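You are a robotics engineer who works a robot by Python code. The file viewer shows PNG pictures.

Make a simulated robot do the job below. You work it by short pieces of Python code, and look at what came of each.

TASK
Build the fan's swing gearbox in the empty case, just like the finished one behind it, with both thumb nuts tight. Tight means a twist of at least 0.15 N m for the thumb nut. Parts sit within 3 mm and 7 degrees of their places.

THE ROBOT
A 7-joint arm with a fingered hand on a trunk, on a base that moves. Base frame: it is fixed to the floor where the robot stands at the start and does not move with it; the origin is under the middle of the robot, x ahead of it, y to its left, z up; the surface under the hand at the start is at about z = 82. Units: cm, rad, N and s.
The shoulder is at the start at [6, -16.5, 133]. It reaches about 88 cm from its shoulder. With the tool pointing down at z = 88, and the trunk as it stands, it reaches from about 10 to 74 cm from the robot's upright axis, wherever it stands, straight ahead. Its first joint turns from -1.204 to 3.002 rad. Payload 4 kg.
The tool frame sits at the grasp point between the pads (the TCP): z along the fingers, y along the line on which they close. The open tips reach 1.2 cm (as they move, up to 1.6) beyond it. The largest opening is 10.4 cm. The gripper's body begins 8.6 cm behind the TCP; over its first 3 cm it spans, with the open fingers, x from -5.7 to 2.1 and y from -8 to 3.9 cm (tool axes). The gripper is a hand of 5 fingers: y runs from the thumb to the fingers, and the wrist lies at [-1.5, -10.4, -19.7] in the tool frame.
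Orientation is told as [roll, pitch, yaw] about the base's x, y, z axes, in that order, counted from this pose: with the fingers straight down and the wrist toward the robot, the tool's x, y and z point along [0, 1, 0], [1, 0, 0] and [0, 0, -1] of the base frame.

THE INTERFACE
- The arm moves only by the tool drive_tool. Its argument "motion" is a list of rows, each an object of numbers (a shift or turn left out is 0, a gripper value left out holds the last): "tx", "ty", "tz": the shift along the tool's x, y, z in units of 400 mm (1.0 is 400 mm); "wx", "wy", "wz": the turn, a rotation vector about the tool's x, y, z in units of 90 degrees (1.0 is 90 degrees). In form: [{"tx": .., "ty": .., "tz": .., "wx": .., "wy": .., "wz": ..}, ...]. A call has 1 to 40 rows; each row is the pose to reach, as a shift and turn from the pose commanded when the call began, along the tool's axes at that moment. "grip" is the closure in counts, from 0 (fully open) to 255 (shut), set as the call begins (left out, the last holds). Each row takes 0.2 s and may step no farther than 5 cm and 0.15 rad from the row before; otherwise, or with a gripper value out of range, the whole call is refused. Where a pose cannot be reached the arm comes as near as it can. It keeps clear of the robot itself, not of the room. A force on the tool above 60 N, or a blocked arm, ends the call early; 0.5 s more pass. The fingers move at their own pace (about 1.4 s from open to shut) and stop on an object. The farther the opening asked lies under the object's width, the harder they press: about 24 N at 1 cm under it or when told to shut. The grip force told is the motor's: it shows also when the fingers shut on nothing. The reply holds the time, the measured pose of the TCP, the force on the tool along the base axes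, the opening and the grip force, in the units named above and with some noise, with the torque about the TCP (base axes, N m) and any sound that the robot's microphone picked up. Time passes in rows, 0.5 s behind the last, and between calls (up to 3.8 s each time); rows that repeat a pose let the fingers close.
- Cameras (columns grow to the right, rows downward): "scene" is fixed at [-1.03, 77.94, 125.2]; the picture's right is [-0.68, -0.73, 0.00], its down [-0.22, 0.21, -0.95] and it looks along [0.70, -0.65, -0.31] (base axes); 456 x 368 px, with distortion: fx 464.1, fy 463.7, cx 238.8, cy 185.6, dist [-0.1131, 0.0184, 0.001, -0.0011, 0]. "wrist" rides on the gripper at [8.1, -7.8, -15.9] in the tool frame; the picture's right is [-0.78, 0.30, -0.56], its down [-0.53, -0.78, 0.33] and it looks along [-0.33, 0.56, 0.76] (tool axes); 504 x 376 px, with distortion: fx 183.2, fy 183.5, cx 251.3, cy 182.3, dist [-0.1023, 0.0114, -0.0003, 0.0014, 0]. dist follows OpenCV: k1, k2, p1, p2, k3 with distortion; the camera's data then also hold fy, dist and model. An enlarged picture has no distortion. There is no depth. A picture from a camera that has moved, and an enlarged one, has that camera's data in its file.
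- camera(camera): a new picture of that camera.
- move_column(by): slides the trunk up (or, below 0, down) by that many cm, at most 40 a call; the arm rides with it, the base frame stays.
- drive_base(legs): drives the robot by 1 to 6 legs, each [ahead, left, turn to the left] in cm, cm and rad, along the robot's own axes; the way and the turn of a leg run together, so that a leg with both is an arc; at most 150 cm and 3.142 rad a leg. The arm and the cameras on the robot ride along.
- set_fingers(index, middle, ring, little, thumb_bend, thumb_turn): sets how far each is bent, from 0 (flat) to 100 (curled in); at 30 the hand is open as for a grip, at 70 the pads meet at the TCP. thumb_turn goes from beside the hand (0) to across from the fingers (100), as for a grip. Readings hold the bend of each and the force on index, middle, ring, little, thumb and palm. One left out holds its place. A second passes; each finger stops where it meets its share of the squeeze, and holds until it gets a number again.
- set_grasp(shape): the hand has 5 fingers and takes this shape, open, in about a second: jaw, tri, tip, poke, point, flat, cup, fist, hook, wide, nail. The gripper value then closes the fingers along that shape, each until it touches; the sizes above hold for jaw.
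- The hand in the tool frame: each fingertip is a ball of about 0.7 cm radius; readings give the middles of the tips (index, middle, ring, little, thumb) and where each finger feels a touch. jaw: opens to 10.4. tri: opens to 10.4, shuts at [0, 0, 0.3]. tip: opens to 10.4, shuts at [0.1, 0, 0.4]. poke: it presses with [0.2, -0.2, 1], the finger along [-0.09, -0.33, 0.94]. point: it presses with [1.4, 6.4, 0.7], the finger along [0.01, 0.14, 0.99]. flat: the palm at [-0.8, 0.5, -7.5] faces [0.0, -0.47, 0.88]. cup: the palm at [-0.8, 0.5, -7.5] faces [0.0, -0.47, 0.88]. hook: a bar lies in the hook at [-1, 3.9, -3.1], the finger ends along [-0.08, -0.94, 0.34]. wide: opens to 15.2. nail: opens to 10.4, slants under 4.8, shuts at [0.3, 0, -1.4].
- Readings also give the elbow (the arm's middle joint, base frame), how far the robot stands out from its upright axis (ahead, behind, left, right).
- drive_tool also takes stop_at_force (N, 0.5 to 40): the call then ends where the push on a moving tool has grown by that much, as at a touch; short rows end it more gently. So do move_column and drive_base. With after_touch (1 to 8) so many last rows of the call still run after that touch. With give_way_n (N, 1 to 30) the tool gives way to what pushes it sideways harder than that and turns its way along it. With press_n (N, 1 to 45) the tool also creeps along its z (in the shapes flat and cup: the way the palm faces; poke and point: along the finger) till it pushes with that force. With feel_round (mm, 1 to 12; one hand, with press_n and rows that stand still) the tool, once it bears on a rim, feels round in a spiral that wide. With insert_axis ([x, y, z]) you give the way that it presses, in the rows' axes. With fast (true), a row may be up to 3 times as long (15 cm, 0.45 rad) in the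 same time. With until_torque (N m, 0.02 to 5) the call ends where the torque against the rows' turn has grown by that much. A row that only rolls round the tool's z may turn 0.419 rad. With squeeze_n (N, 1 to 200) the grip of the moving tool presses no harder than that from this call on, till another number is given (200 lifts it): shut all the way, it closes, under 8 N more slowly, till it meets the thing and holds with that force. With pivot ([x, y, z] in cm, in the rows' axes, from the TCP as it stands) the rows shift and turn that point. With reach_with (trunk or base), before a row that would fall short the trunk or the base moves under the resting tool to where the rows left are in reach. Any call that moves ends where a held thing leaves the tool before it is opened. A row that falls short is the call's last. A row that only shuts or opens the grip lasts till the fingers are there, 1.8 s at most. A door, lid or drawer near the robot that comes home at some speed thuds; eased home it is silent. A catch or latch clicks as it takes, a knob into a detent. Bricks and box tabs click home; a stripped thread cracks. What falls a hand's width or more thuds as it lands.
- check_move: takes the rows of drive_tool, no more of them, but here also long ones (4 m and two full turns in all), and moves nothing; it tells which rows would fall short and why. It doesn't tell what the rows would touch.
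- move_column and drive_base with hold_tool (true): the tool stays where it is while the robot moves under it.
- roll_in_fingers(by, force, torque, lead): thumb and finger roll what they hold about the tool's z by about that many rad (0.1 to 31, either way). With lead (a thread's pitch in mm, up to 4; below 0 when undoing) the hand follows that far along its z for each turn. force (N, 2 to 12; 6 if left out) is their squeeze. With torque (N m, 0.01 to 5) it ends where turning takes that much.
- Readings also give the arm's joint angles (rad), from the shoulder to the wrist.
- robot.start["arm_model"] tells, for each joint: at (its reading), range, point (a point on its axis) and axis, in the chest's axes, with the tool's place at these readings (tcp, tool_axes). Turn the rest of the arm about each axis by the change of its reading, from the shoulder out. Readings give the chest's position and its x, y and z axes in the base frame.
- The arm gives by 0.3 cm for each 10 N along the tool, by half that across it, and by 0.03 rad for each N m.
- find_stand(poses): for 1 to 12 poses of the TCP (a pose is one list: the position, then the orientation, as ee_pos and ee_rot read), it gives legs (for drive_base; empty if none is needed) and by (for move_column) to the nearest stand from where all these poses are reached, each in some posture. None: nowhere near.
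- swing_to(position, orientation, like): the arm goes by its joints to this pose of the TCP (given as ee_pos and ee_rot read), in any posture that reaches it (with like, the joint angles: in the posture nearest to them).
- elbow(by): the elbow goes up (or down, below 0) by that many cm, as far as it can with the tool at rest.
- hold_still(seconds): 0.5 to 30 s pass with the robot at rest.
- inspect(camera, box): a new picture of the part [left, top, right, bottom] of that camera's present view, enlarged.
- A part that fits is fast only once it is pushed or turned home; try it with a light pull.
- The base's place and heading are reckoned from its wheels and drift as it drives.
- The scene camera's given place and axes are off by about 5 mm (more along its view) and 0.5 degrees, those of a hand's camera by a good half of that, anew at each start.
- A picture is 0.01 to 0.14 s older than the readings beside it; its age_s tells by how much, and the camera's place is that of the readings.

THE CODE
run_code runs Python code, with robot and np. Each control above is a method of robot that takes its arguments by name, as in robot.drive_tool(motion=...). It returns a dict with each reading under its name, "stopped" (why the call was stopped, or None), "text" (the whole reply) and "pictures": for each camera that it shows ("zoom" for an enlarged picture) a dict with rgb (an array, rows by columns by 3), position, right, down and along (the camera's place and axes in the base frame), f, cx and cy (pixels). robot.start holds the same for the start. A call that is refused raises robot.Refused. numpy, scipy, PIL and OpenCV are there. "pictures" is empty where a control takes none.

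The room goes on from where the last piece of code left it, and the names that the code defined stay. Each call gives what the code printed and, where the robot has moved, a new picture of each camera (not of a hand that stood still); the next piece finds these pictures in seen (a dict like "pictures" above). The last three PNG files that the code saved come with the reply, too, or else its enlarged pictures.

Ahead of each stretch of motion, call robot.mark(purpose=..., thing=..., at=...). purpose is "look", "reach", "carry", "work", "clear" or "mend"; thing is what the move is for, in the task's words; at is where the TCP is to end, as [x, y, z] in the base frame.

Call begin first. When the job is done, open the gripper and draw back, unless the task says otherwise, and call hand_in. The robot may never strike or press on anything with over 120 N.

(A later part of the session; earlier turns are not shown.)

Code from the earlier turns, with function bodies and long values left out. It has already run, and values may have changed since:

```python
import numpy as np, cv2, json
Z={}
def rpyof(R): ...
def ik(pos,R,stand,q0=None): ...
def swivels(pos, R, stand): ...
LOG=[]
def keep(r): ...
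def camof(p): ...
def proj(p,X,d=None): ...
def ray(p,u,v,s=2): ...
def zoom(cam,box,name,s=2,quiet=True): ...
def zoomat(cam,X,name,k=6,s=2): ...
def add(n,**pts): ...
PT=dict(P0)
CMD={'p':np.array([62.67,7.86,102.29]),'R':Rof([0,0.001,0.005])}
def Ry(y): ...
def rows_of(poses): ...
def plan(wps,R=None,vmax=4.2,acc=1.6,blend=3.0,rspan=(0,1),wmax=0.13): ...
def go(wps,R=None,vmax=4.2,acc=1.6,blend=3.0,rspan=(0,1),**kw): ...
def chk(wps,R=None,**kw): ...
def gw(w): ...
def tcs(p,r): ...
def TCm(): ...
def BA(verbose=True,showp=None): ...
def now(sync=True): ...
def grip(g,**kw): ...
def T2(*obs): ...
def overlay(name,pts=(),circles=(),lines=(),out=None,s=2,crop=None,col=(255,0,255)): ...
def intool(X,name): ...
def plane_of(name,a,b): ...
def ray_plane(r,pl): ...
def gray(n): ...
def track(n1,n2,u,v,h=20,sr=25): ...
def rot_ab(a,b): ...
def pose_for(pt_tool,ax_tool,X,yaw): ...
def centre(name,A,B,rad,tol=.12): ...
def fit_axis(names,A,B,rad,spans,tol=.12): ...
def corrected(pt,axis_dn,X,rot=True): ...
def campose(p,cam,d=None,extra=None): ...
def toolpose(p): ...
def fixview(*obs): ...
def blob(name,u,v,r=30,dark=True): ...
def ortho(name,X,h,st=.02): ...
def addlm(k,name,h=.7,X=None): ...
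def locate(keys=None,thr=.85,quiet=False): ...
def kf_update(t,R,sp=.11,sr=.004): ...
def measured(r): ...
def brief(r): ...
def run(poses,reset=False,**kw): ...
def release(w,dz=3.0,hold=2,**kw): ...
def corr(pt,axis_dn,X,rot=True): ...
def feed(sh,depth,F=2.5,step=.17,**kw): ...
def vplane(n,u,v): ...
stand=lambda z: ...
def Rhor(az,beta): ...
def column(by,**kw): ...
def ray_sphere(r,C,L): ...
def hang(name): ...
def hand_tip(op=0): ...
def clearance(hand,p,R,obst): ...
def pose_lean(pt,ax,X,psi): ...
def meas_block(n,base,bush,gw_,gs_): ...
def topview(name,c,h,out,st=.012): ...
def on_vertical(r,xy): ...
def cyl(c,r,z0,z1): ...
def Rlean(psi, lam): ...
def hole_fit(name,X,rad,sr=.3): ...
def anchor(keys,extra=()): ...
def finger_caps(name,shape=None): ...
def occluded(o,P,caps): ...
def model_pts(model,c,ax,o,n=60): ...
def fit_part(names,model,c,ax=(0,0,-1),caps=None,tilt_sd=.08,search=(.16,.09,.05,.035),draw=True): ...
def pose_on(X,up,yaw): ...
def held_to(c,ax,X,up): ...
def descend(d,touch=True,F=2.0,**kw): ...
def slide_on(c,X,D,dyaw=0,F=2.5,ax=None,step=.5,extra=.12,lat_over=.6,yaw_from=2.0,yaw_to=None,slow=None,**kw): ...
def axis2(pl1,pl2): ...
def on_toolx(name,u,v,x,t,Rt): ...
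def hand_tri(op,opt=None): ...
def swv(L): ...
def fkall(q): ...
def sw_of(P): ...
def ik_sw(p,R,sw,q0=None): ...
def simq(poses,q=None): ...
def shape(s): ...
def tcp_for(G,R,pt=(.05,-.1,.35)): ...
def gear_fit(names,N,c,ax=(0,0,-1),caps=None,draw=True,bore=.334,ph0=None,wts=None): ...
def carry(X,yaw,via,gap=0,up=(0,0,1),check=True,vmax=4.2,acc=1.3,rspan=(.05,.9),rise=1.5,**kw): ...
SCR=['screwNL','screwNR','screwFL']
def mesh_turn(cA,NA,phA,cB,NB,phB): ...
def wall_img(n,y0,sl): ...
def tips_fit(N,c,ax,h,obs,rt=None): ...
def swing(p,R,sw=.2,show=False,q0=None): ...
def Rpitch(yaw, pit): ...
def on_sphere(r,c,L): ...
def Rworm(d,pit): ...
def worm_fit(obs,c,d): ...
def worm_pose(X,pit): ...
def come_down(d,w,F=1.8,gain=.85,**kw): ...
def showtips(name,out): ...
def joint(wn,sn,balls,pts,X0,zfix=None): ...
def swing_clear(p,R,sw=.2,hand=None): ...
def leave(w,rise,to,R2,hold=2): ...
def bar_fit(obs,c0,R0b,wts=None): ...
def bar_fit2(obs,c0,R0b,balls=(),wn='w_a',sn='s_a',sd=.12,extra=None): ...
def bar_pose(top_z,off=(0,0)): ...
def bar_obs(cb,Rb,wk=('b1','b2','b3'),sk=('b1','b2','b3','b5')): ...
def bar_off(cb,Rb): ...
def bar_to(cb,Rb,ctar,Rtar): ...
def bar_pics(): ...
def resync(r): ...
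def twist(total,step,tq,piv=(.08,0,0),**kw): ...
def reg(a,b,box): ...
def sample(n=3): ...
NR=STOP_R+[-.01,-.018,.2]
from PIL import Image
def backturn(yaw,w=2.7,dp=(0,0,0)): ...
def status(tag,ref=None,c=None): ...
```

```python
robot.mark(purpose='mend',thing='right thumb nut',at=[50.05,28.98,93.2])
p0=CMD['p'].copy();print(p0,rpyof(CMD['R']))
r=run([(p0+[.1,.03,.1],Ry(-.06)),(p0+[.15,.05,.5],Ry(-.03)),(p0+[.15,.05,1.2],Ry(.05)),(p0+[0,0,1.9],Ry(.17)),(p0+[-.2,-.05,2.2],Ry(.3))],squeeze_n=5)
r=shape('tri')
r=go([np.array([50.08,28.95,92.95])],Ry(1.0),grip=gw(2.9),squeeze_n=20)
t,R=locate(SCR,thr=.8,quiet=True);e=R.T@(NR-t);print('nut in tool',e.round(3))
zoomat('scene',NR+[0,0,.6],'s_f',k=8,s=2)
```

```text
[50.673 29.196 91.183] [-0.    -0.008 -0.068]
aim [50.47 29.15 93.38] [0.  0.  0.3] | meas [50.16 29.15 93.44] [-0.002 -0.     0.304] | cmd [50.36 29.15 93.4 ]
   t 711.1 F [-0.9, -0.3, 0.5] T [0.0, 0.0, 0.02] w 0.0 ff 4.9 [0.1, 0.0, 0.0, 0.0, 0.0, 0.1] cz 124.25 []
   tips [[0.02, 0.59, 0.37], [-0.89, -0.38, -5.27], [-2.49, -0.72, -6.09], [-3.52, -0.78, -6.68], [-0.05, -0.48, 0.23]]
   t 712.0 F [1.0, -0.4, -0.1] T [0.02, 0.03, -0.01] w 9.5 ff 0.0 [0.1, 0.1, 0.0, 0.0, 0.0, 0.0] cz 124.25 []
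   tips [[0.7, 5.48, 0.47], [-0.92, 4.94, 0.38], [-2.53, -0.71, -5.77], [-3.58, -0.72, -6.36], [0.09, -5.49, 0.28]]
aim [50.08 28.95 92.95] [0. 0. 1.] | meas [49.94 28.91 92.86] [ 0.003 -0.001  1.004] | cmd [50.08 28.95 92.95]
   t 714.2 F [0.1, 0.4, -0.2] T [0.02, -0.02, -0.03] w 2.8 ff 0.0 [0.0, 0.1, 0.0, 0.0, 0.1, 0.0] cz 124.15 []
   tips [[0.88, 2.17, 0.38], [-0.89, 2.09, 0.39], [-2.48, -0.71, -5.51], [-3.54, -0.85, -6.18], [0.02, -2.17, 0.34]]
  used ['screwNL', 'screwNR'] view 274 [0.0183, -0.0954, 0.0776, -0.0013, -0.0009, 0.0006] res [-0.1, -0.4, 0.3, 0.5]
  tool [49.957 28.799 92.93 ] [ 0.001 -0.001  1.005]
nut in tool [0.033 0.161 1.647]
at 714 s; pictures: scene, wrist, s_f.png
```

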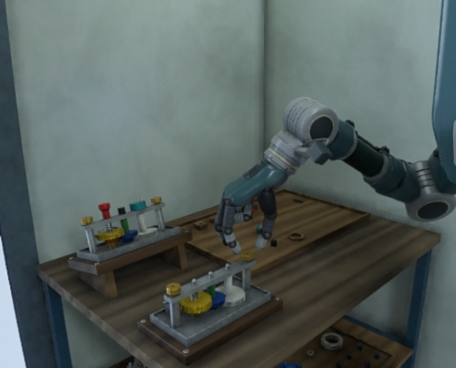

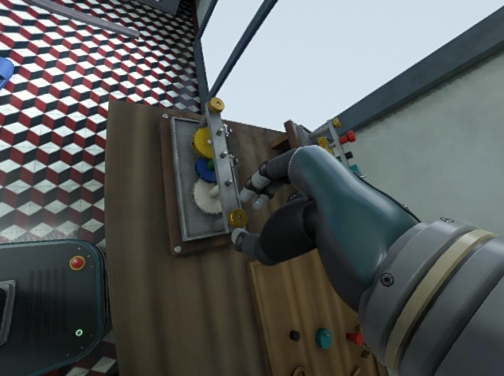

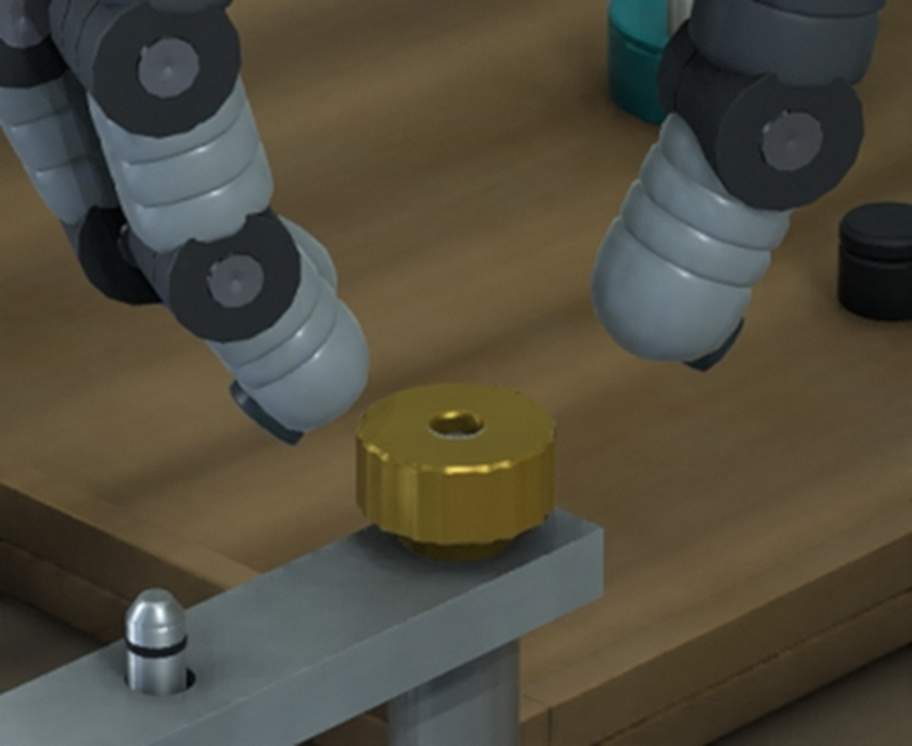

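```python
robot.mark(purpose='work',thing='right thumb nut',at=[50.02,28.95,91.3])
d=R@(e-np.array([.13,.08,.04]));print(d)
r=come_down(d,2.9,gain=.9)
t,R=locate(SCR,thr=.8,quiet=True);e=R.T@(NR-t);print('nut in tool',e.round(3))
zoomat('scene',NR+[0,0,-.4],'s_f',k=10,s=2)
```

```text
[ 0.125  0.018 -1.607]
aim [50.19 28.97 91.34] [0. 0. 1.] | meas [50.1  28.85 91.34] [ 0.002 -0.001  1.003] | cmd [50.17 28.94 91.34]
   t 715.7 F [0.7, -0.4, 0.3] T [-0.02, 0.03, -0.01] w 2.86 ff 0.1 [0.1, 0.0, 0.1, 0.0, 0.1, 0.1] cz 124.15 []
   tips [[0.94, 2.2, 0.38], [-0.89, 2.09, 0.39], [-2.48, -0.71, -5.51], [-3.71, -0.77, -6.22], [0.02, -2.17, 0.34]]
  used ['screwNL', 'screwNR'] view 275 [-0.066, -0.0455, -0.0041, -0.0014, 0.0017, 0.0018] res [-0.3, -0.0, 0.1, 0.1]
  tool [50.064 28.802 91.316] [0.002 0.001 1.004]
nut in tool [0.123 0.102 0.033]
at 716 s; pictures: scene, wrist, s_f.png
```

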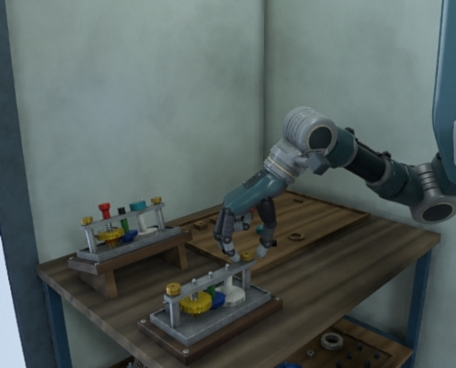

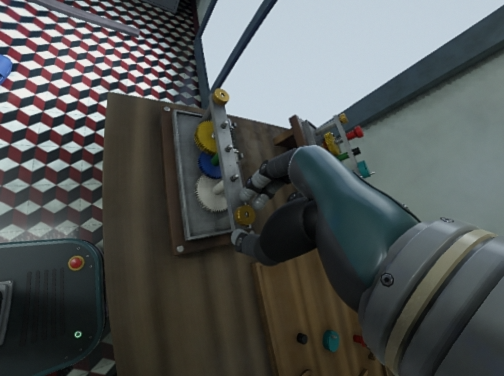

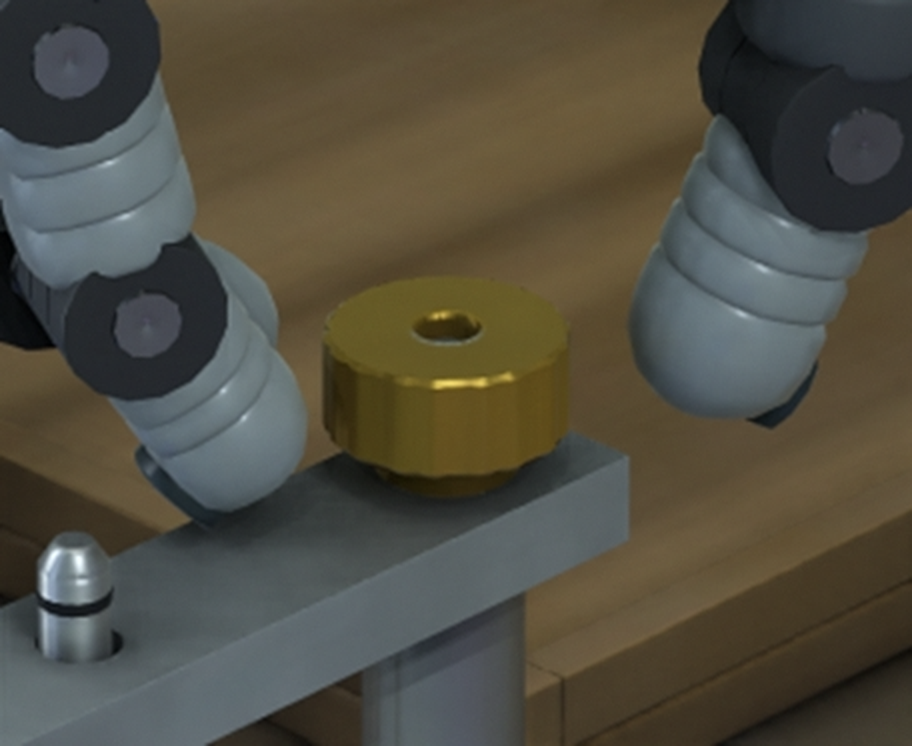

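```python
def st3(tag,ref=None,c=None):
    c=NR if c is None else c
    r=LOG[-1];Rc=CMD['R'];F=np.array(r.get('mean force',r['force']));T=np.array(r['fingertips']);f=r['finger forces']
    print(tag,'F tool',(Rc.T@F).round(1),'Tz',r['torque'][2],'I',T[0],'M',T[1],'Th',T[4],'ff',f[0],f[1],f[4],'pos',r['ee_pos'],r['ee_rot'][2])
    zoomat('scene',c-[0,0,.4],tag,k=12,s=0)
    if ref:
        im=np.vstack([Z[n]['rgb'][120:270,130:320] for n in (ref,tag)]);Image.fromarray(im).resize((190*4,300*4),Image.BICUBIC).save('cmp.png')
r=run([(CMD['p'].copy(),CMD['R'])]*2,grip=255,squeeze_n=7);st3('s_h')
T=np.array(r['fingertips'])
if abs(T[4,0])<.25 and abs(r['force'][2])<2.5:
    r=run([(CMD['p'].copy(),CMD['R'])]*3,grip=255,squeeze_n=200);st3('s_h0','s_h')
```

```text
aim [50.17 28.94 91.34] [ 0.001 -0.     1.001] | meas [50.11 28.88 91.34] [ 0.002 -0.001  1.003] | cmd [50.17 28.94 91.34]
   t 717.0 F [-0.1, -1.2, -0.5] T [0.02, -0.04, -0.01] w 1.48 ff 5.2 [3.4, 1.9, 0.0, 0.1, 4.5, 0.0] cz 124.15 ['mean force: [0.12, 0.14, 0.42]', 'touch: [[0.66, 0.97, 0.44], [-0.5, 0.94, 0.39], -, -, [0.21, -1.03, 0.32]]']
   tips [[0.89, 1.5, 0.49], [-0.89, 1.22, 0.34], [-2.4, -0.7, -5.84], [-3.6, -0.8, -6.53], [0.0, -1.52, 0.32]]
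s_h F tool [-0.   0.2 -0.4] Tz -0.01 I [0.89 1.5  0.49] M [-0.89  1.22  0.34] Th [ 0.   -1.52  0.32] ff 3.4 1.9 4.5 pos [50.05, 28.88, 91.33] 1.004
aim [50.17 28.94 91.34] [ 0.001 -0.     1.001] | meas [50.09 28.86 91.33] [ 0.002 -0.002  1.004] | cmd [50.17 28.94 91.34]
   t 718.4 F [0.4, -0.5, 0.5] T [-0.01, -0.06, 0.0] w 1.21 ff 17.1 [9.2, 6.6, 0.0, 0.0, 15.5, 0.1] cz 124.15 ['mean force: [-0.17, -0.3, -0.05]', 'touch: [[0.8, 0.94, 0.37], [-0.65, 0.79, 0.28], -, -, [0.09, -0.94, 0.24]]']
   tips [[1.03, 1.3, 0.48], [-0.93, 1.09, 0.26], [-2.54, -0.46, -6.51], [-3.64, -0.63, -7.1], [-0.09, -1.42, 0.19]]
s_h0 F tool [-0.  -0.3  0. ] Tz 0.0 I [1.03 1.3  0.48] M [-0.93  1.09  0.26] Th [-0.09 -1.42  0.19] ff 9.2 6.6 15.5 pos [50.03, 28.86, 91.32] 1.004
at 718 s; pictures: scene, wrist, cmp.png
```

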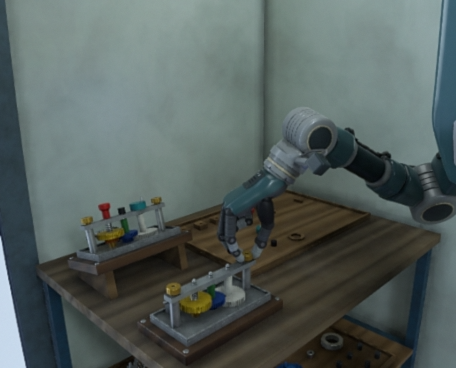

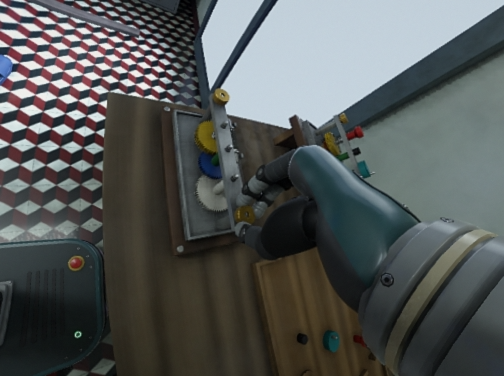

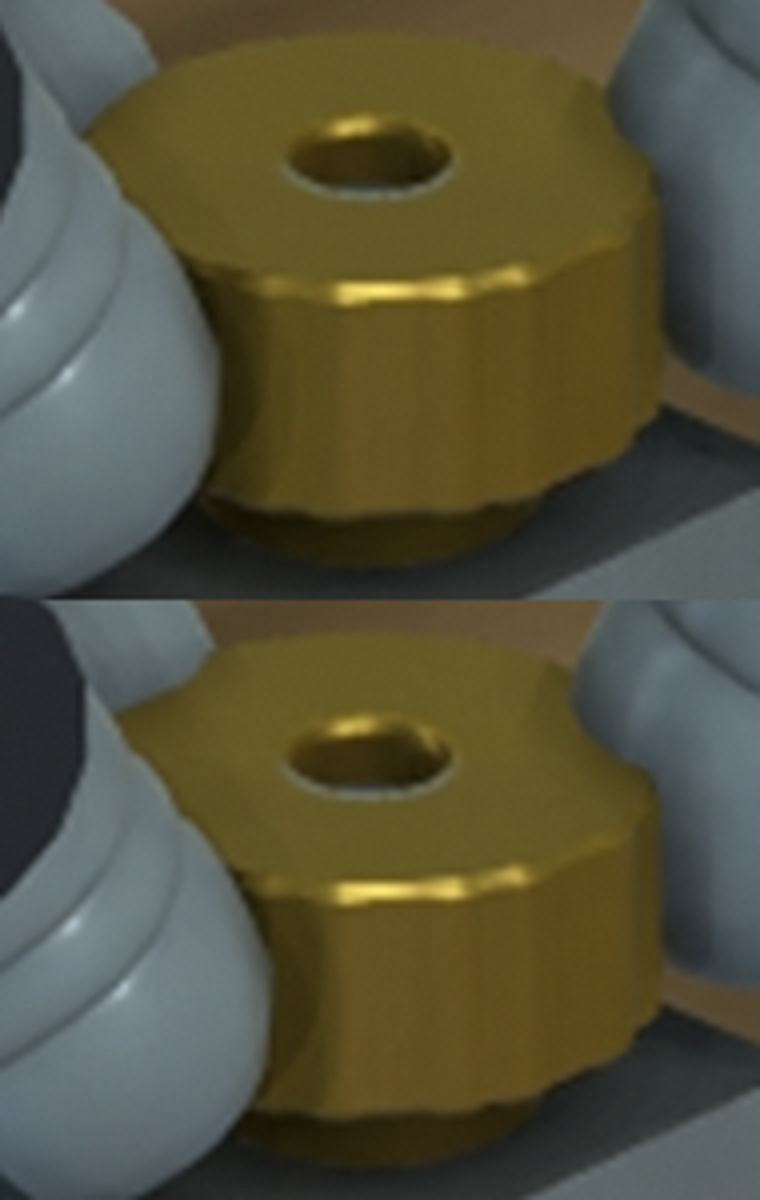

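```python
r=run([(CMD['p'].copy(),CMD['R'])]*4,grip=255,squeeze_n=200);st3('s_h1')
T=np.array(r['fingertips'])
if abs(T[4,0])<.3 and T[0,0]<1.3:
    r=twist(.15,.025,.27,piv=(.12,.1,0));sample(1);st3('s_h2','s_h1')
```

```text
aim [50.17 28.94 91.34] [ 0.001 -0.     1.001] | meas [50.1  28.85 91.33] [ 0.002 -0.002  1.004] | cmd [50.17 28.94 91.34]
   t 719.2 F [-1.0, -1.8, 0.4] T [0.05, -0.02, 0.04] w 1.19 ff 16.9 [9.3, 6.2, 0.0, 0.1, 15.6, 0.1] cz 124.15 ['mean force: [-0.23, -0.61, 0.04]', 'touch: [[0.7, 1.0, 0.37], [-0.55, 0.8, 0.33], -, -, [0.08, -0.94, 0.17]]']
   tips [[1.03, 1.3, 0.48], [-0.93, 1.09, 0.26], [-2.51, -0.4, -6.63], [-3.64, -0.63, -7.1], [0.0, -1.45, 0.15]]
s_h1 F tool [-0.1 -0.6 -0. ] Tz 0.04 I [1.03 1.3  0.48] M [-0.93  1.09  0.26] Th [ 0.   -1.45  0.15] ff 9.3 6.2 15.6 pos [50.03, 28.85, 91.32] 1.004
meas [50.04 28.8  91.38] [ 0.005 -0.001  0.855]
   t 720.8 F [1.7, -1.5, -0.4] T [0.01, -0.03, 0.05] w 1.01 ff 24.2 [12.9, 10.7, 0.1, 0.0, 21.8, 0.1] cz 124.15 ['touch: [[0.78, 0.87, 0.44], [-0.61, 0.71, 0.27], -, -, [-0.04, -1.05, 0.3]]']
   tips [[0.87, 1.37, 0.42], [-0.89, 1.11, 0.35], [-2.51, -0.4, -6.63], [-3.64, -0.63, -7.1], [-0.19, -1.37, 0.24]]
721.3 T [0.03, -0.03, 0.07] F [2.49, -2.17, -0.3] [13.7, 11.1, 0.1, 0.0, 22.3, 0.0] [[0.87, 1.37, 0.42], [-0.78, 1.11, 0.31], [-0.12, -1.45, 0.24]] ['touch: [[0.82, 0.87, 0.34], [-0.58, 0.68, 0.32], -, -, [0.01, -1.01, 0.22]]']
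s_h2 F tool [-3.3  0.   0.3] Tz 0.07 I [0.87 1.37 0.42] M [-0.78  1.11  0.31] Th [-0.12 -1.45  0.24] ff 13.7 11.1 22.3 pos [50.07, 28.9, 91.22] 0.856
at 721 s; pictures: scene, wrist, cmp.png
```

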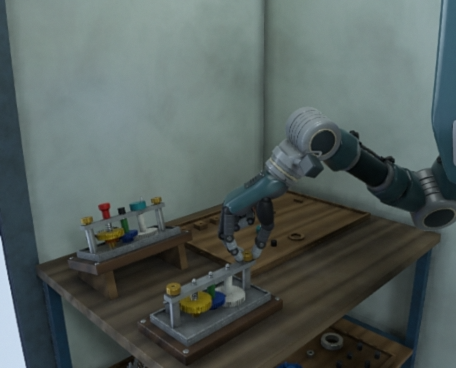

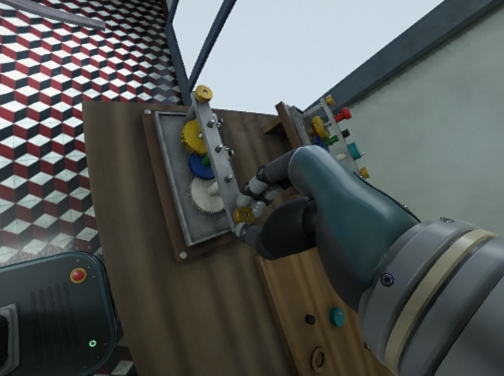

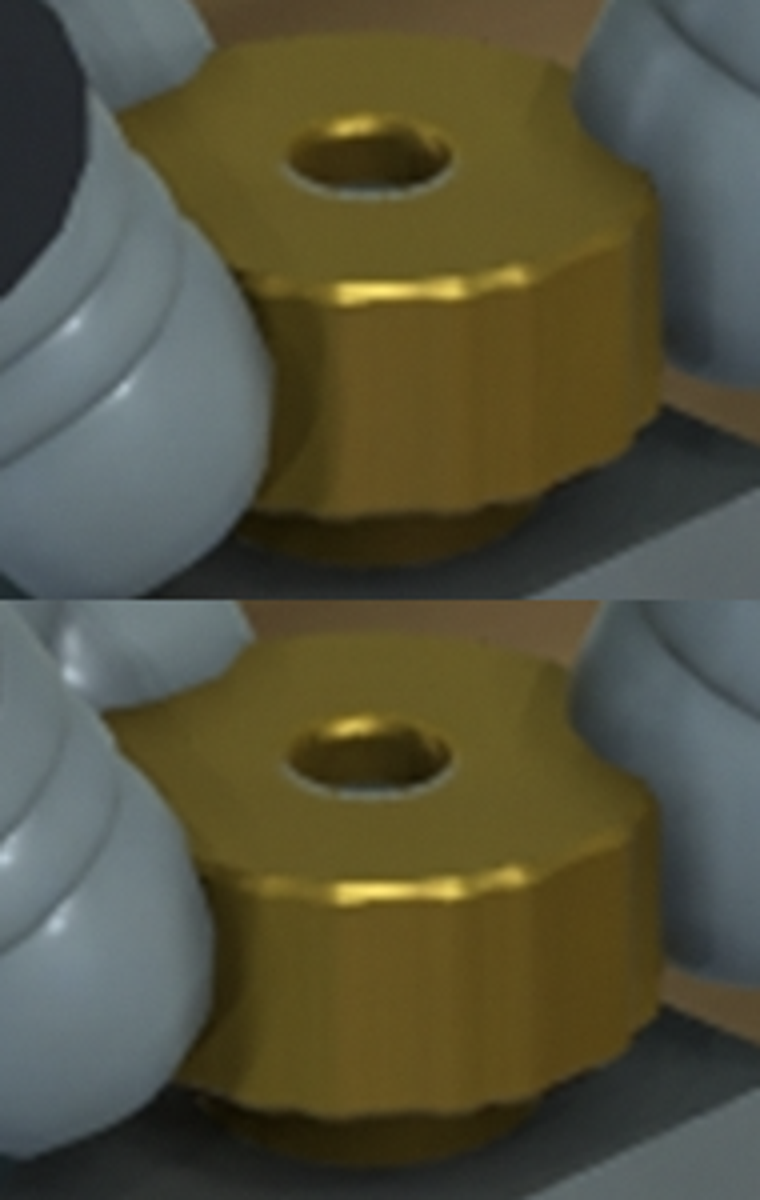

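```python
r=twist(.12,.02,.27,piv=(.12,-.5,0));sample(1);st3('s_h3','s_h2')
```

```text
meas [50.09 28.87 91.33] [0.005 0.002 0.741]
   t 722.8 F [0.6, -1.6, 0.8] T [0.01, -0.01, 0.12] w 1.02 ff 24.1 [13.9, 12.2, 0.0, 0.1, 22.6, 0.0] cz 124.14 ['touch: [[0.69, 0.88, 0.38], [-0.62, 0.86, 0.32], -, -, [0.25, -0.85, 0.29]]']
   tips [[0.87, 1.37, 0.42], [-0.85, 1.2, 0.41], [-2.51, -0.4, -6.63], [-3.64, -0.63, -7.1], [0.32, -1.41, 0.26]]
723.3 T [0.0, -0.03, 0.13] F [-0.73, -0.44, 0.15] [14.2, 11.9, 0.0, 0.0, 22.4, 0.1] [[0.87, 1.37, 0.42], [-0.85, 1.2, 0.41], [0.32, -1.41, 0.26]] ['touch: [[0.72, 0.85, 0.39], [-0.65, 0.8, 0.36], -, -, [0.18, -0.91, 0.28]]']
s_h3 F tool [ 0.2 -0.8 -0.2] Tz 0.13 I [0.87 1.37 0.42] M [-0.85  1.2   0.41] Th [ 0.32 -1.41  0.26] ff 14.2 11.9 22.4 pos [50.12, 28.87, 91.33] 0.742
at 723 s; pictures: scene, wrist, cmp.png
```

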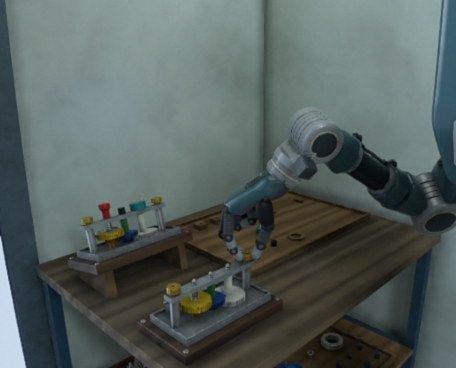

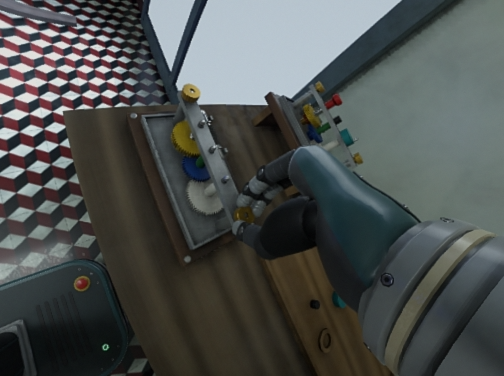

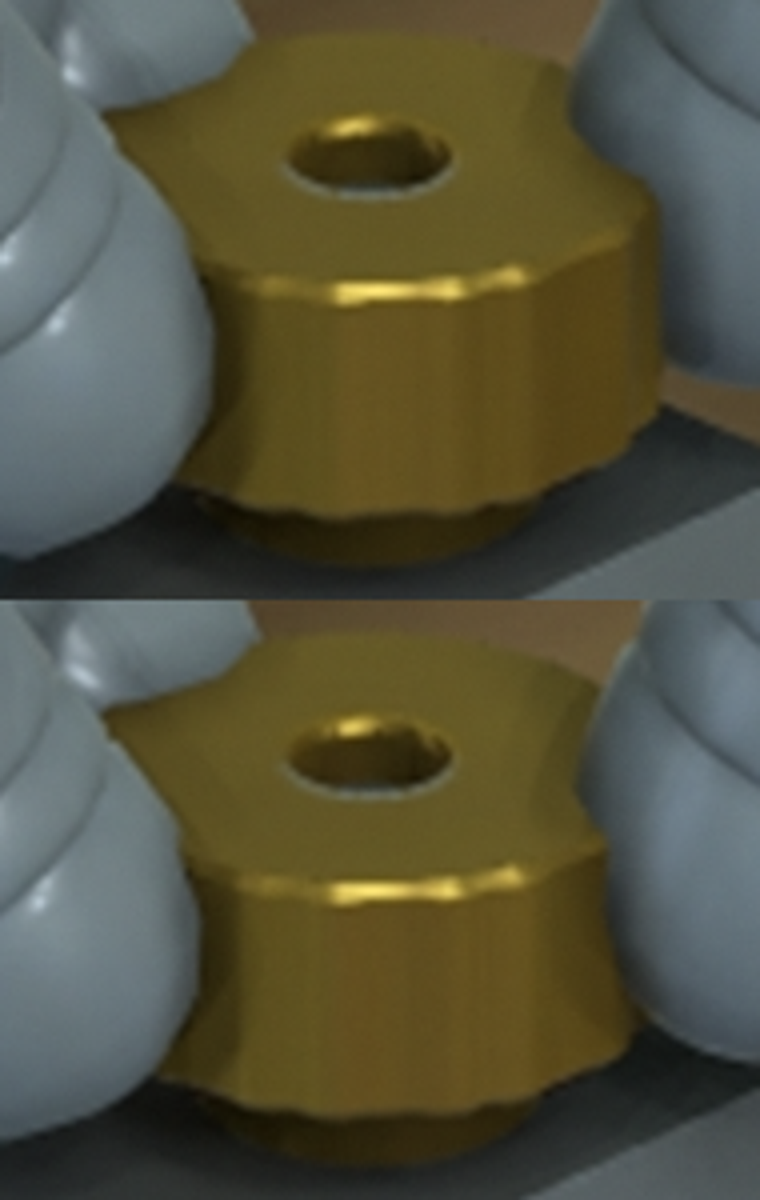

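```python
r=twist(.14,.02,.27,piv=(.12,.7,0));sample(1);st3('s_h4','s_h3')
```

```text
meas [49.91 29.   91.39] [0.005 0.001 0.6  ]
   t 725.2 F [-1.7, 1.0, 0.7] T [0.01, -0.02, 0.13] w 1.08 ff 24.1 [17.5, 12.0, 0.0, 0.0, 23.5, 0.0] cz 124.14 ['touch: [[0.52, 0.98, 0.42], [-0.77, 0.87, 0.43], -, -, [0.0, -0.91, 0.19]]']
   tips [[0.72, 1.29, 0.38], [-0.95, 1.2, 0.4], [-2.51, -0.4, -6.63], [-3.64, -0.63, -7.1], [-0.1, -1.41, 0.28]]
725.7 T [0.07, -0.01, 0.12] F [-1.5, 0.18, 0.53] [18.6, 12.3, 0.0, 0.0, 23.7, 0.1] [[0.74, 1.3, 0.4], [-0.95, 1.07, 0.37], [-0.1, -1.41, 0.28]] ['touch: [[0.58, 1.01, 0.36], [-0.68, 0.82, 0.44], -, -, [0.05, -0.93, 0.18]]']
s_h4 F tool [ 1.  -1.1 -0.5] Tz 0.12 I [0.74 1.3  0.4 ] M [-0.95  1.07  0.37] Th [-0.1  -1.41  0.28] ff 18.6 12.3 23.7 pos [49.85, 28.91, 91.38] 0.598
at 726 s; pictures: scene, wrist, cmp.png
```

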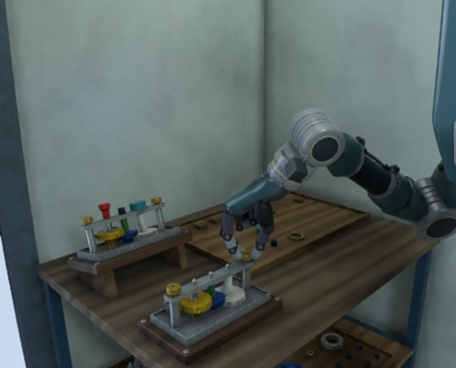

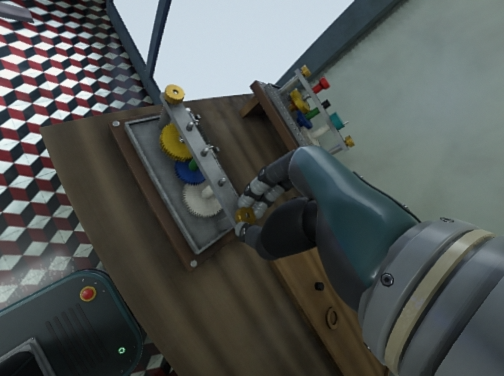

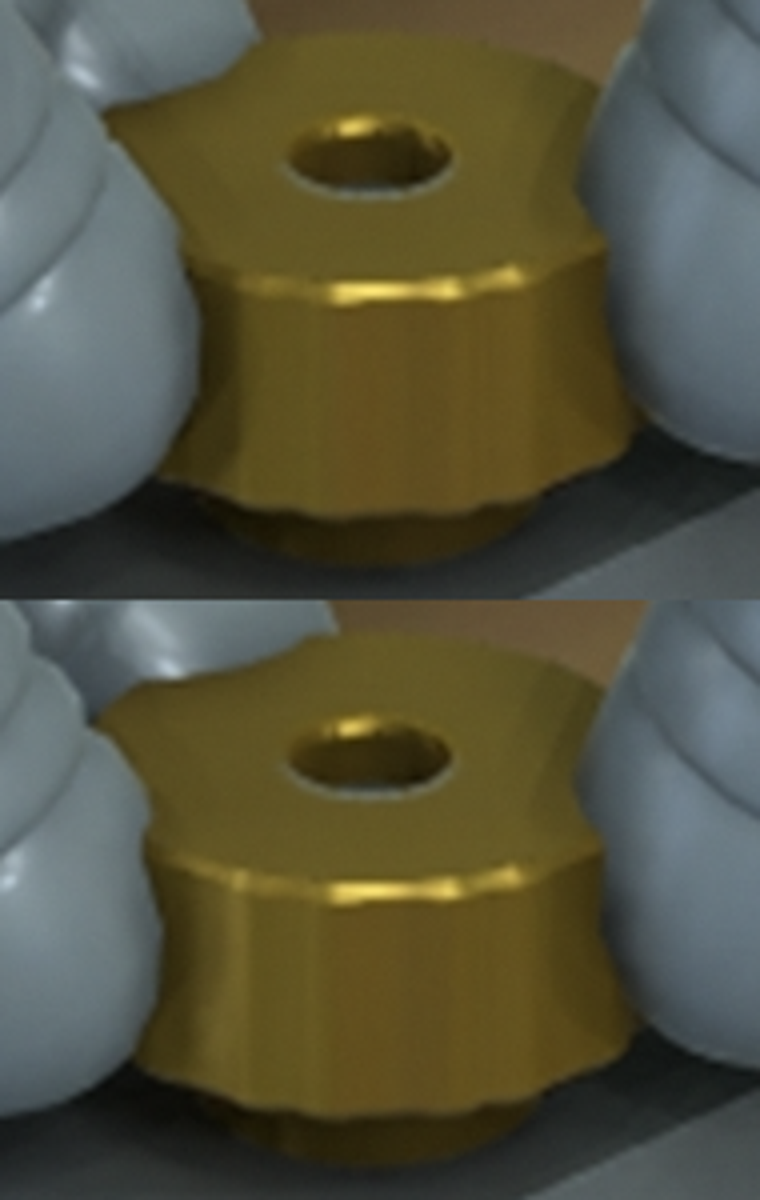

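```python
r=twist(.08,.02,.27,piv=(0,-.2,0));sample(1);st3('s_h5','s_h4')
```

```text
meas [49.88 28.92 91.37] [0.004 0.001 0.523]
   t 726.8 F [-0.8, -0.2, 1.4] T [0.06, -0.03, 0.18] w 1.0 ff 23.7 [18.8, 12.7, 0.0, 0.0, 23.6, 0.0] cz 124.22 ['touch: [[0.45, 1.01, 0.43], [-0.67, 0.74, 0.45], -, -, [-0.09, -0.94, 0.14]]']
   tips [[0.74, 1.3, 0.4], [-0.95, 1.07, 0.37], [-2.51, -0.4, -6.63], [-3.64, -0.63, -7.1], [-0.21, -1.47, 0.19]]
727.3 T [0.04, -0.04, 0.19] F [-0.8, 0.18, -0.17] [18.9, 12.5, 0.0, 0.0, 23.6, 0.0] [[0.74, 1.3, 0.4], [-0.95, 1.07, 0.37], [-0.21, -1.47, 0.19]] ['touch: [[0.5, 0.98, 0.39], [-0.56, 0.77, 0.42], -, -, [-0.05, -0.91, 0.21]]']
s_h5 F tool [ 0.5 -0.6  0.2] Tz 0.19 I [0.74 1.3  0.4 ] M [-0.95  1.07  0.37] Th [-0.21 -1.47  0.19] ff 18.9 12.5 23.6 pos [49.83, 28.93, 91.42] 0.522
at 727 s; pictures: scene, wrist, cmp.png
```

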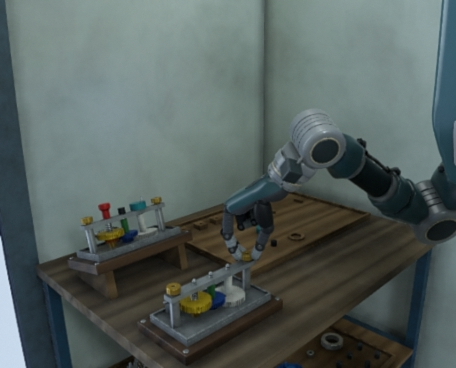

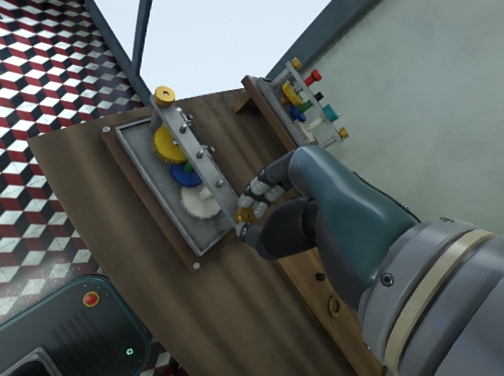

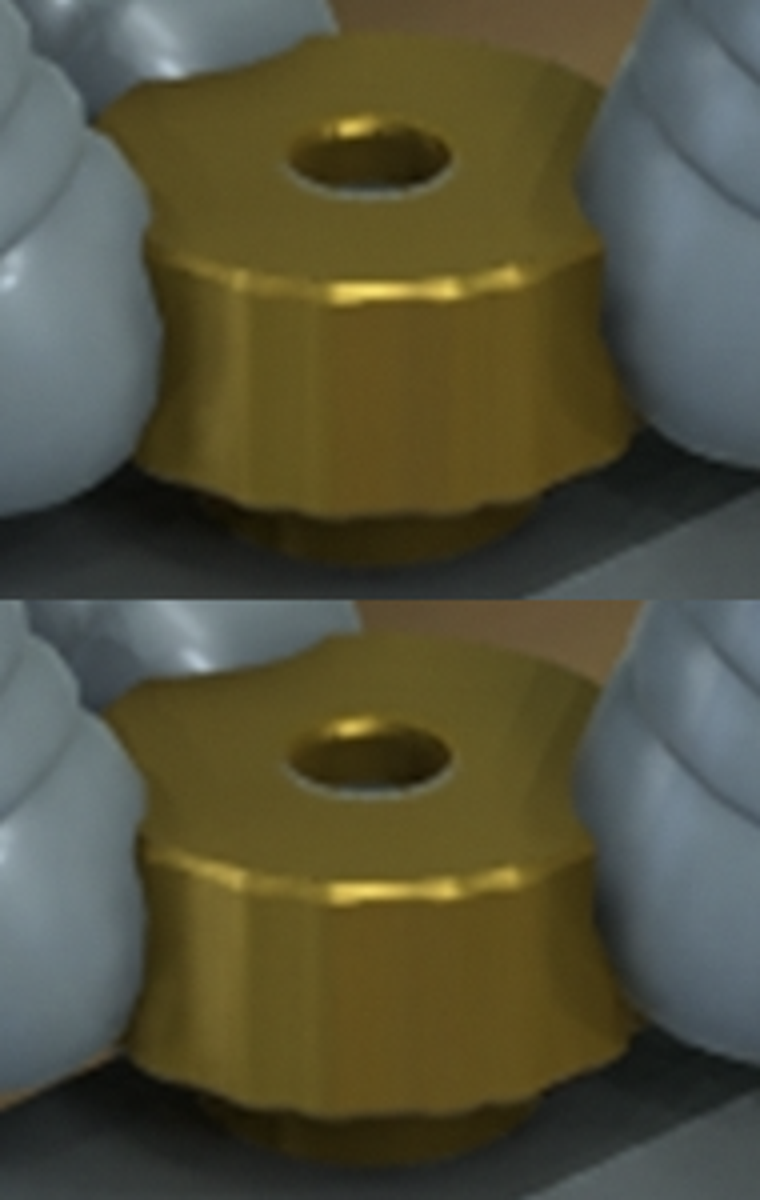

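```python
sample(5)
v=[L['torque'][2] for L in LOG[-7:]];print(v,np.mean(v))
st3('s_h6','s_h5')
```

```text
727.8 T [0.03, -0.05, 0.2] F [-0.97, 0.48, 0.12] [18.9, 12.5, 0.0, 0.0, 23.6, 0.0] [[0.74, 1.3, 0.4], [-0.95, 1.07, 0.37], [-0.21, -1.47, 0.19]] ['touch: [[0.45, 0.96, 0.41], [-0.74, 0.76, 0.41], -, -, [-0.06, -0.95, 0.25]]']
728.3 T [0.04, 0.03, 0.19] F [-1.31, 0.74, 0.08] [19.0, 12.5, 0.1, 0.0, 23.6, 0.0] [[0.74, 1.3, 0.4], [-0.95, 1.07, 0.37], [-0.21, -1.47, 0.19]] ['touch: [[0.46, 0.97, 0.4], [-0.74, 0.79, 0.41], -, -, [-0.09, -0.95, 0.18]]']
728.8 T [0.02, -0.03, 0.15] F [-1.21, 0.28, -0.06] [19.0, 12.5, 0.0, 0.0, 23.6, 0.0] [[0.74, 1.3, 0.4], [-0.95, 1.07, 0.37], [-0.21, -1.47, 0.19]] ['touch: [[0.5, 1.06, 0.38], [-0.74, 0.8, 0.41], -, -, [-0.02, -0.94, 0.2]]']
729.3 T [0.01, 0.0, 0.09] F [-1.44, -0.82, 0.29] [16.3, 10.8, 0.0, 0.0, 22.2, 0.0] [[0.87, 1.37, 0.34], [-1.03, 0.97, 0.43], [-0.17, -1.42, 0.23]] ['touch: [[0.72, 1.09, 0.43], [-0.7, 0.83, 0.36], -, -, [-0.05, -0.85, 0.18]]']
729.8 T [0.03, -0.04, 0.14] F [-1.1, -1.64, -0.22] [16.1, 11.0, 0.0, 0.0, 22.0, 0.1] [[0.87, 1.37, 0.34], [-1.03, 0.97, 0.43], [-0.17, -1.42, 0.23]] ['touch: [[0.69, 1.04, 0.44], [-0.74, 0.8, 0.44], -, -, [-0.03, -0.89, 0.17]]']
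[0.18, 0.19, 0.2, 0.19, 0.15, 0.09, 0.14] 0.16285714285714287
s_h6 F tool [-0.9 -1.8  0.2] Tz 0.14 I [0.87 1.37 0.34] M [-1.03  0.97  0.43] Th [-0.17 -1.42  0.23] ff 16.1 11.0 22.0 pos [49.91, 28.86, 91.29] 0.52
at 730 s; pictures: scene, wrist, cmp.png
```

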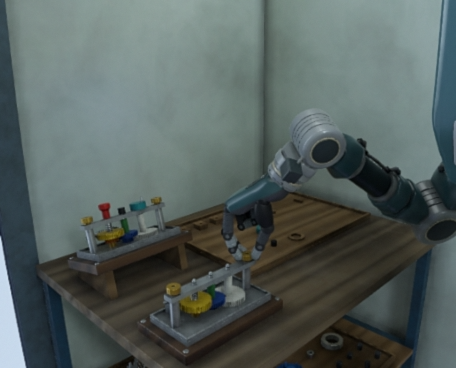

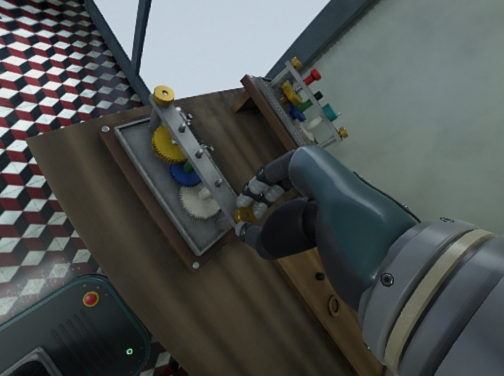

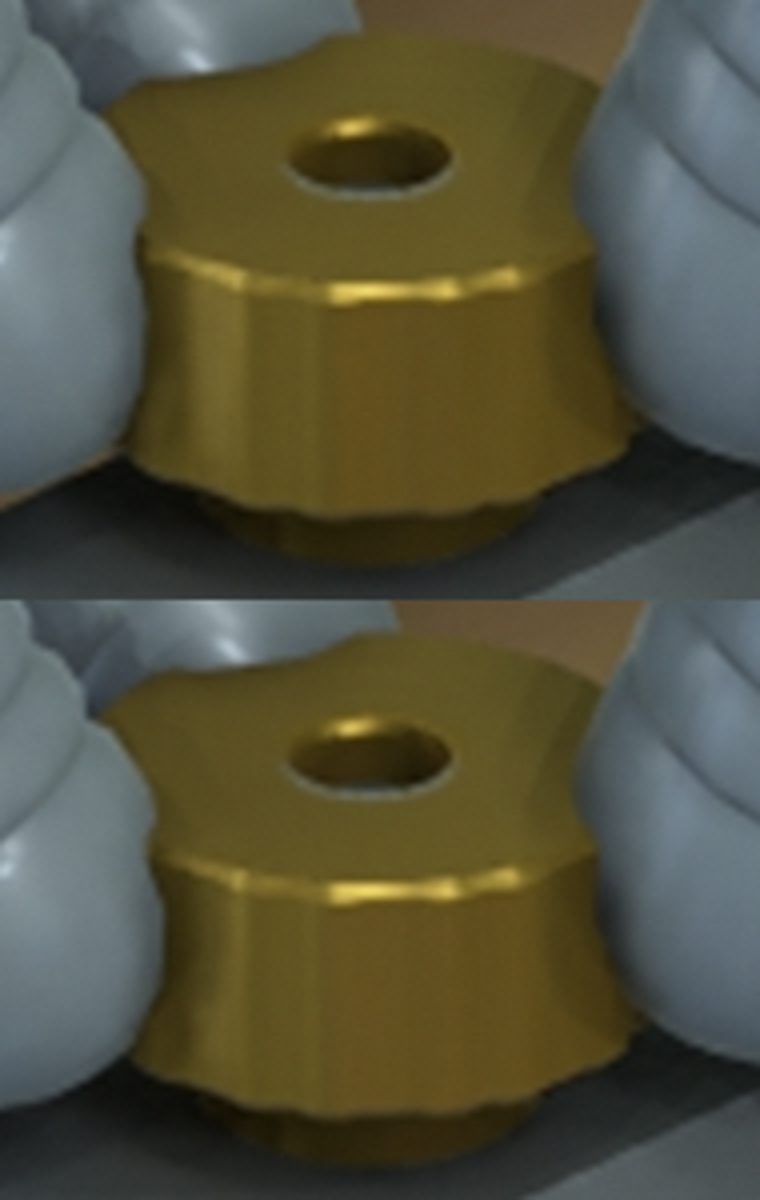

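```python
print({k:np.round(v,2).tolist() for k,v in PT.items()})
zoom('scene',[70,185,178,272],'mod_s',2)
zoomat('wrist',PT['teal'],'tray_w',k=4,s=2)
zoomat('wrist',np.array([73,38,94.]),'mod_w',k=5,s=2)
```

```text
{'sh1': [79.22, 20.69, 89.6], 'sh2': [79.41, 15.69, 89.55], 'sh3': [79.58, 10.68, 89.54], 'sh1b': [79.87, 20.49, 84.02], 'sh2b': [80.04, 15.5, 84.02], 'sh3b': [80.21, 10.51, 84.02], 'white': [72.52, 15.55, 83.73], 'nut1': [72.61, 9.66, 84.15], 'bush': [82.67, 20.13, 83.82], 'wsl': [81.84, -7.49, 86.48], 'spA': [83.54, -15.35, 87.44], 'gsl': [80.02, -16.52, 85.57], 'blue': [73.49, -8.54, 84.64], 'red': [76.38, 2.92, 85.59], 'orange': [70.04, -18.26, 83.76], 'spB': [61.53, -4.77, 87.45], 'nut2': [61.95, -12.99, 84.14], 'b1': [65.54, -2.33, 83.65], 'b2': [65.71, -6.22, 83.65], 'b4': [65.97, -13.22, 83.65], 'b5': [66.13, -17.6, 83.65], 'yellow': [62.39, 16.44, 83.82], 'black': [61.49, 10.05, 84.0], 'spring': [59.51, 6.97, 84.43], 'teal': [68.04, 6.67, 84.18], 'wormL': [80.0, 3.52, 83.5], 'studRb': [50.02, 28.97, 84.58], 'tabFR': [91.97, -22.26, 81.26], 'trayFR': [85.51, -19.98, 82.84], 'trayNL': [54.69, 23.41, 83.25], 'tabNR': [39.16, -25.42, 80.73], 'mnutR': [75.21, 30.24, 95.06], 'mpin': [74.68, 33.76, 95.78], 'mblack': [74.8, 38.31, 94.97], 'mscrewNR': [68.48, 27.93, 89.16], 'mlegR': [67.28, 29.96, 81.0], 'mcaseNR': [68.95, 29.01, 89.85], 'caseFR': [54.0, 28.52, 84.79], 'mscrewFR': [78.57, 28.44, 86.66], 'screwFR': [55.3, 27.26, 83.95], 'g1': [79.86, 20.49, 89.42], 'g2': [80.06, 15.49, 89.42], 'g3': [80.25, 10.47, 89.42], 'idx2': [80.49, 13.24, 92.02], 'mid2': [81.67, 12.05, 92.12], 'thb2': [77.97, 9.39, 92.1], 'h2': [49.61, 37.08, 84.58], 'h3': [49.8, 33.37, 84.59], 'h1': [49.45, 40.38, 84.59], 'studLb': [49.26, 44.27, 84.58], 'screwNL': [43.94, 46.32, 83.94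], 'screwFL': [54.35, 46.87, 83.94], 'screwNR': [44.9, 26.72, 83.94], 'fg': [86.55, 8.54, 84.54], 'fLb': [53.04, 43.16, 87.61], 'fLf': [51.78, 43.09, 87.58], 'fRb': [53.31, 37.95, 87.6], 'fRf': [52.01, 37.88, 87.61], 'wL': [80.4, 3.6, 84.13], 'cL': [80.48, 2.06, 84.12], 'cR': [80.61, -2.05, 84.15], 'tealpin': [67.75, 7.7, 85.05], 'yellow0': [62.39, 16.44, 83.82]}
at 730 s; pictures: mod_s.png, tray_w.png, mod_w.png
```

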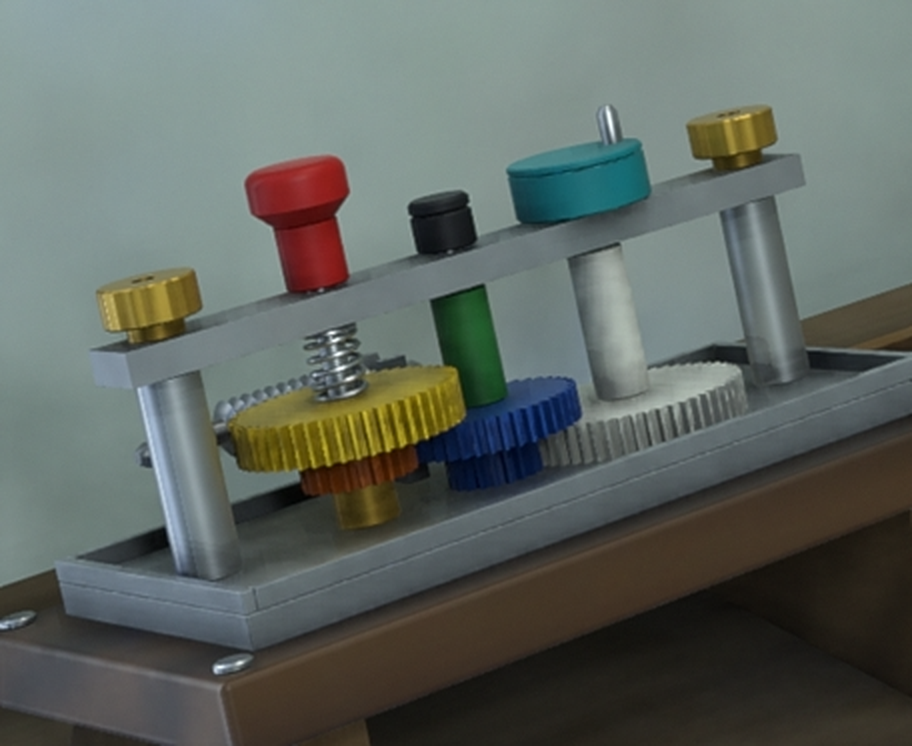

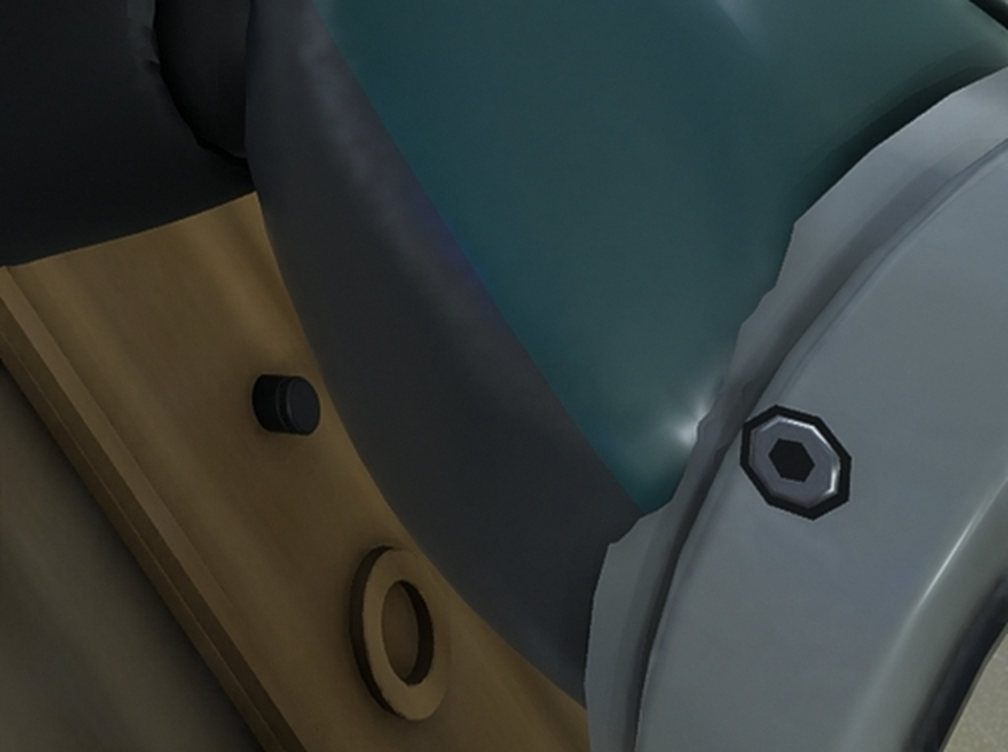

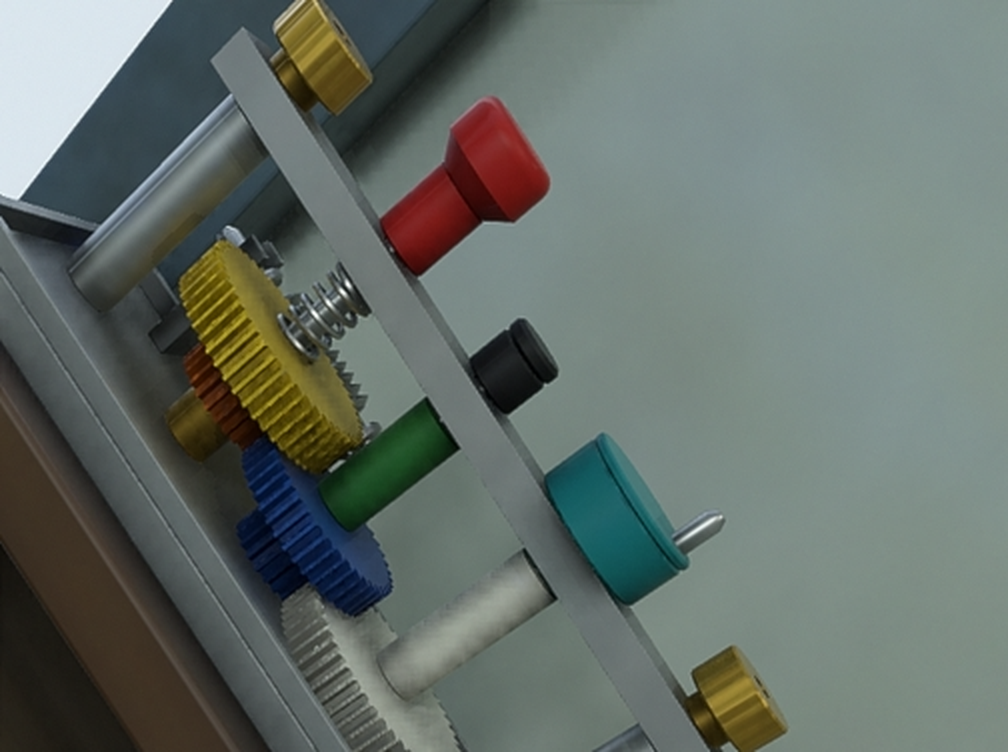

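```python
zoomat('scene',np.array([75,33.5,94.5]),'mp_s',k=12,s=2)
zoomat('wrist',np.array([75,33.5,94.5]),'mp_w',k=9,s=2)
```

```text
at 730 s; pictures: mp_s.png, mp_w.png
```

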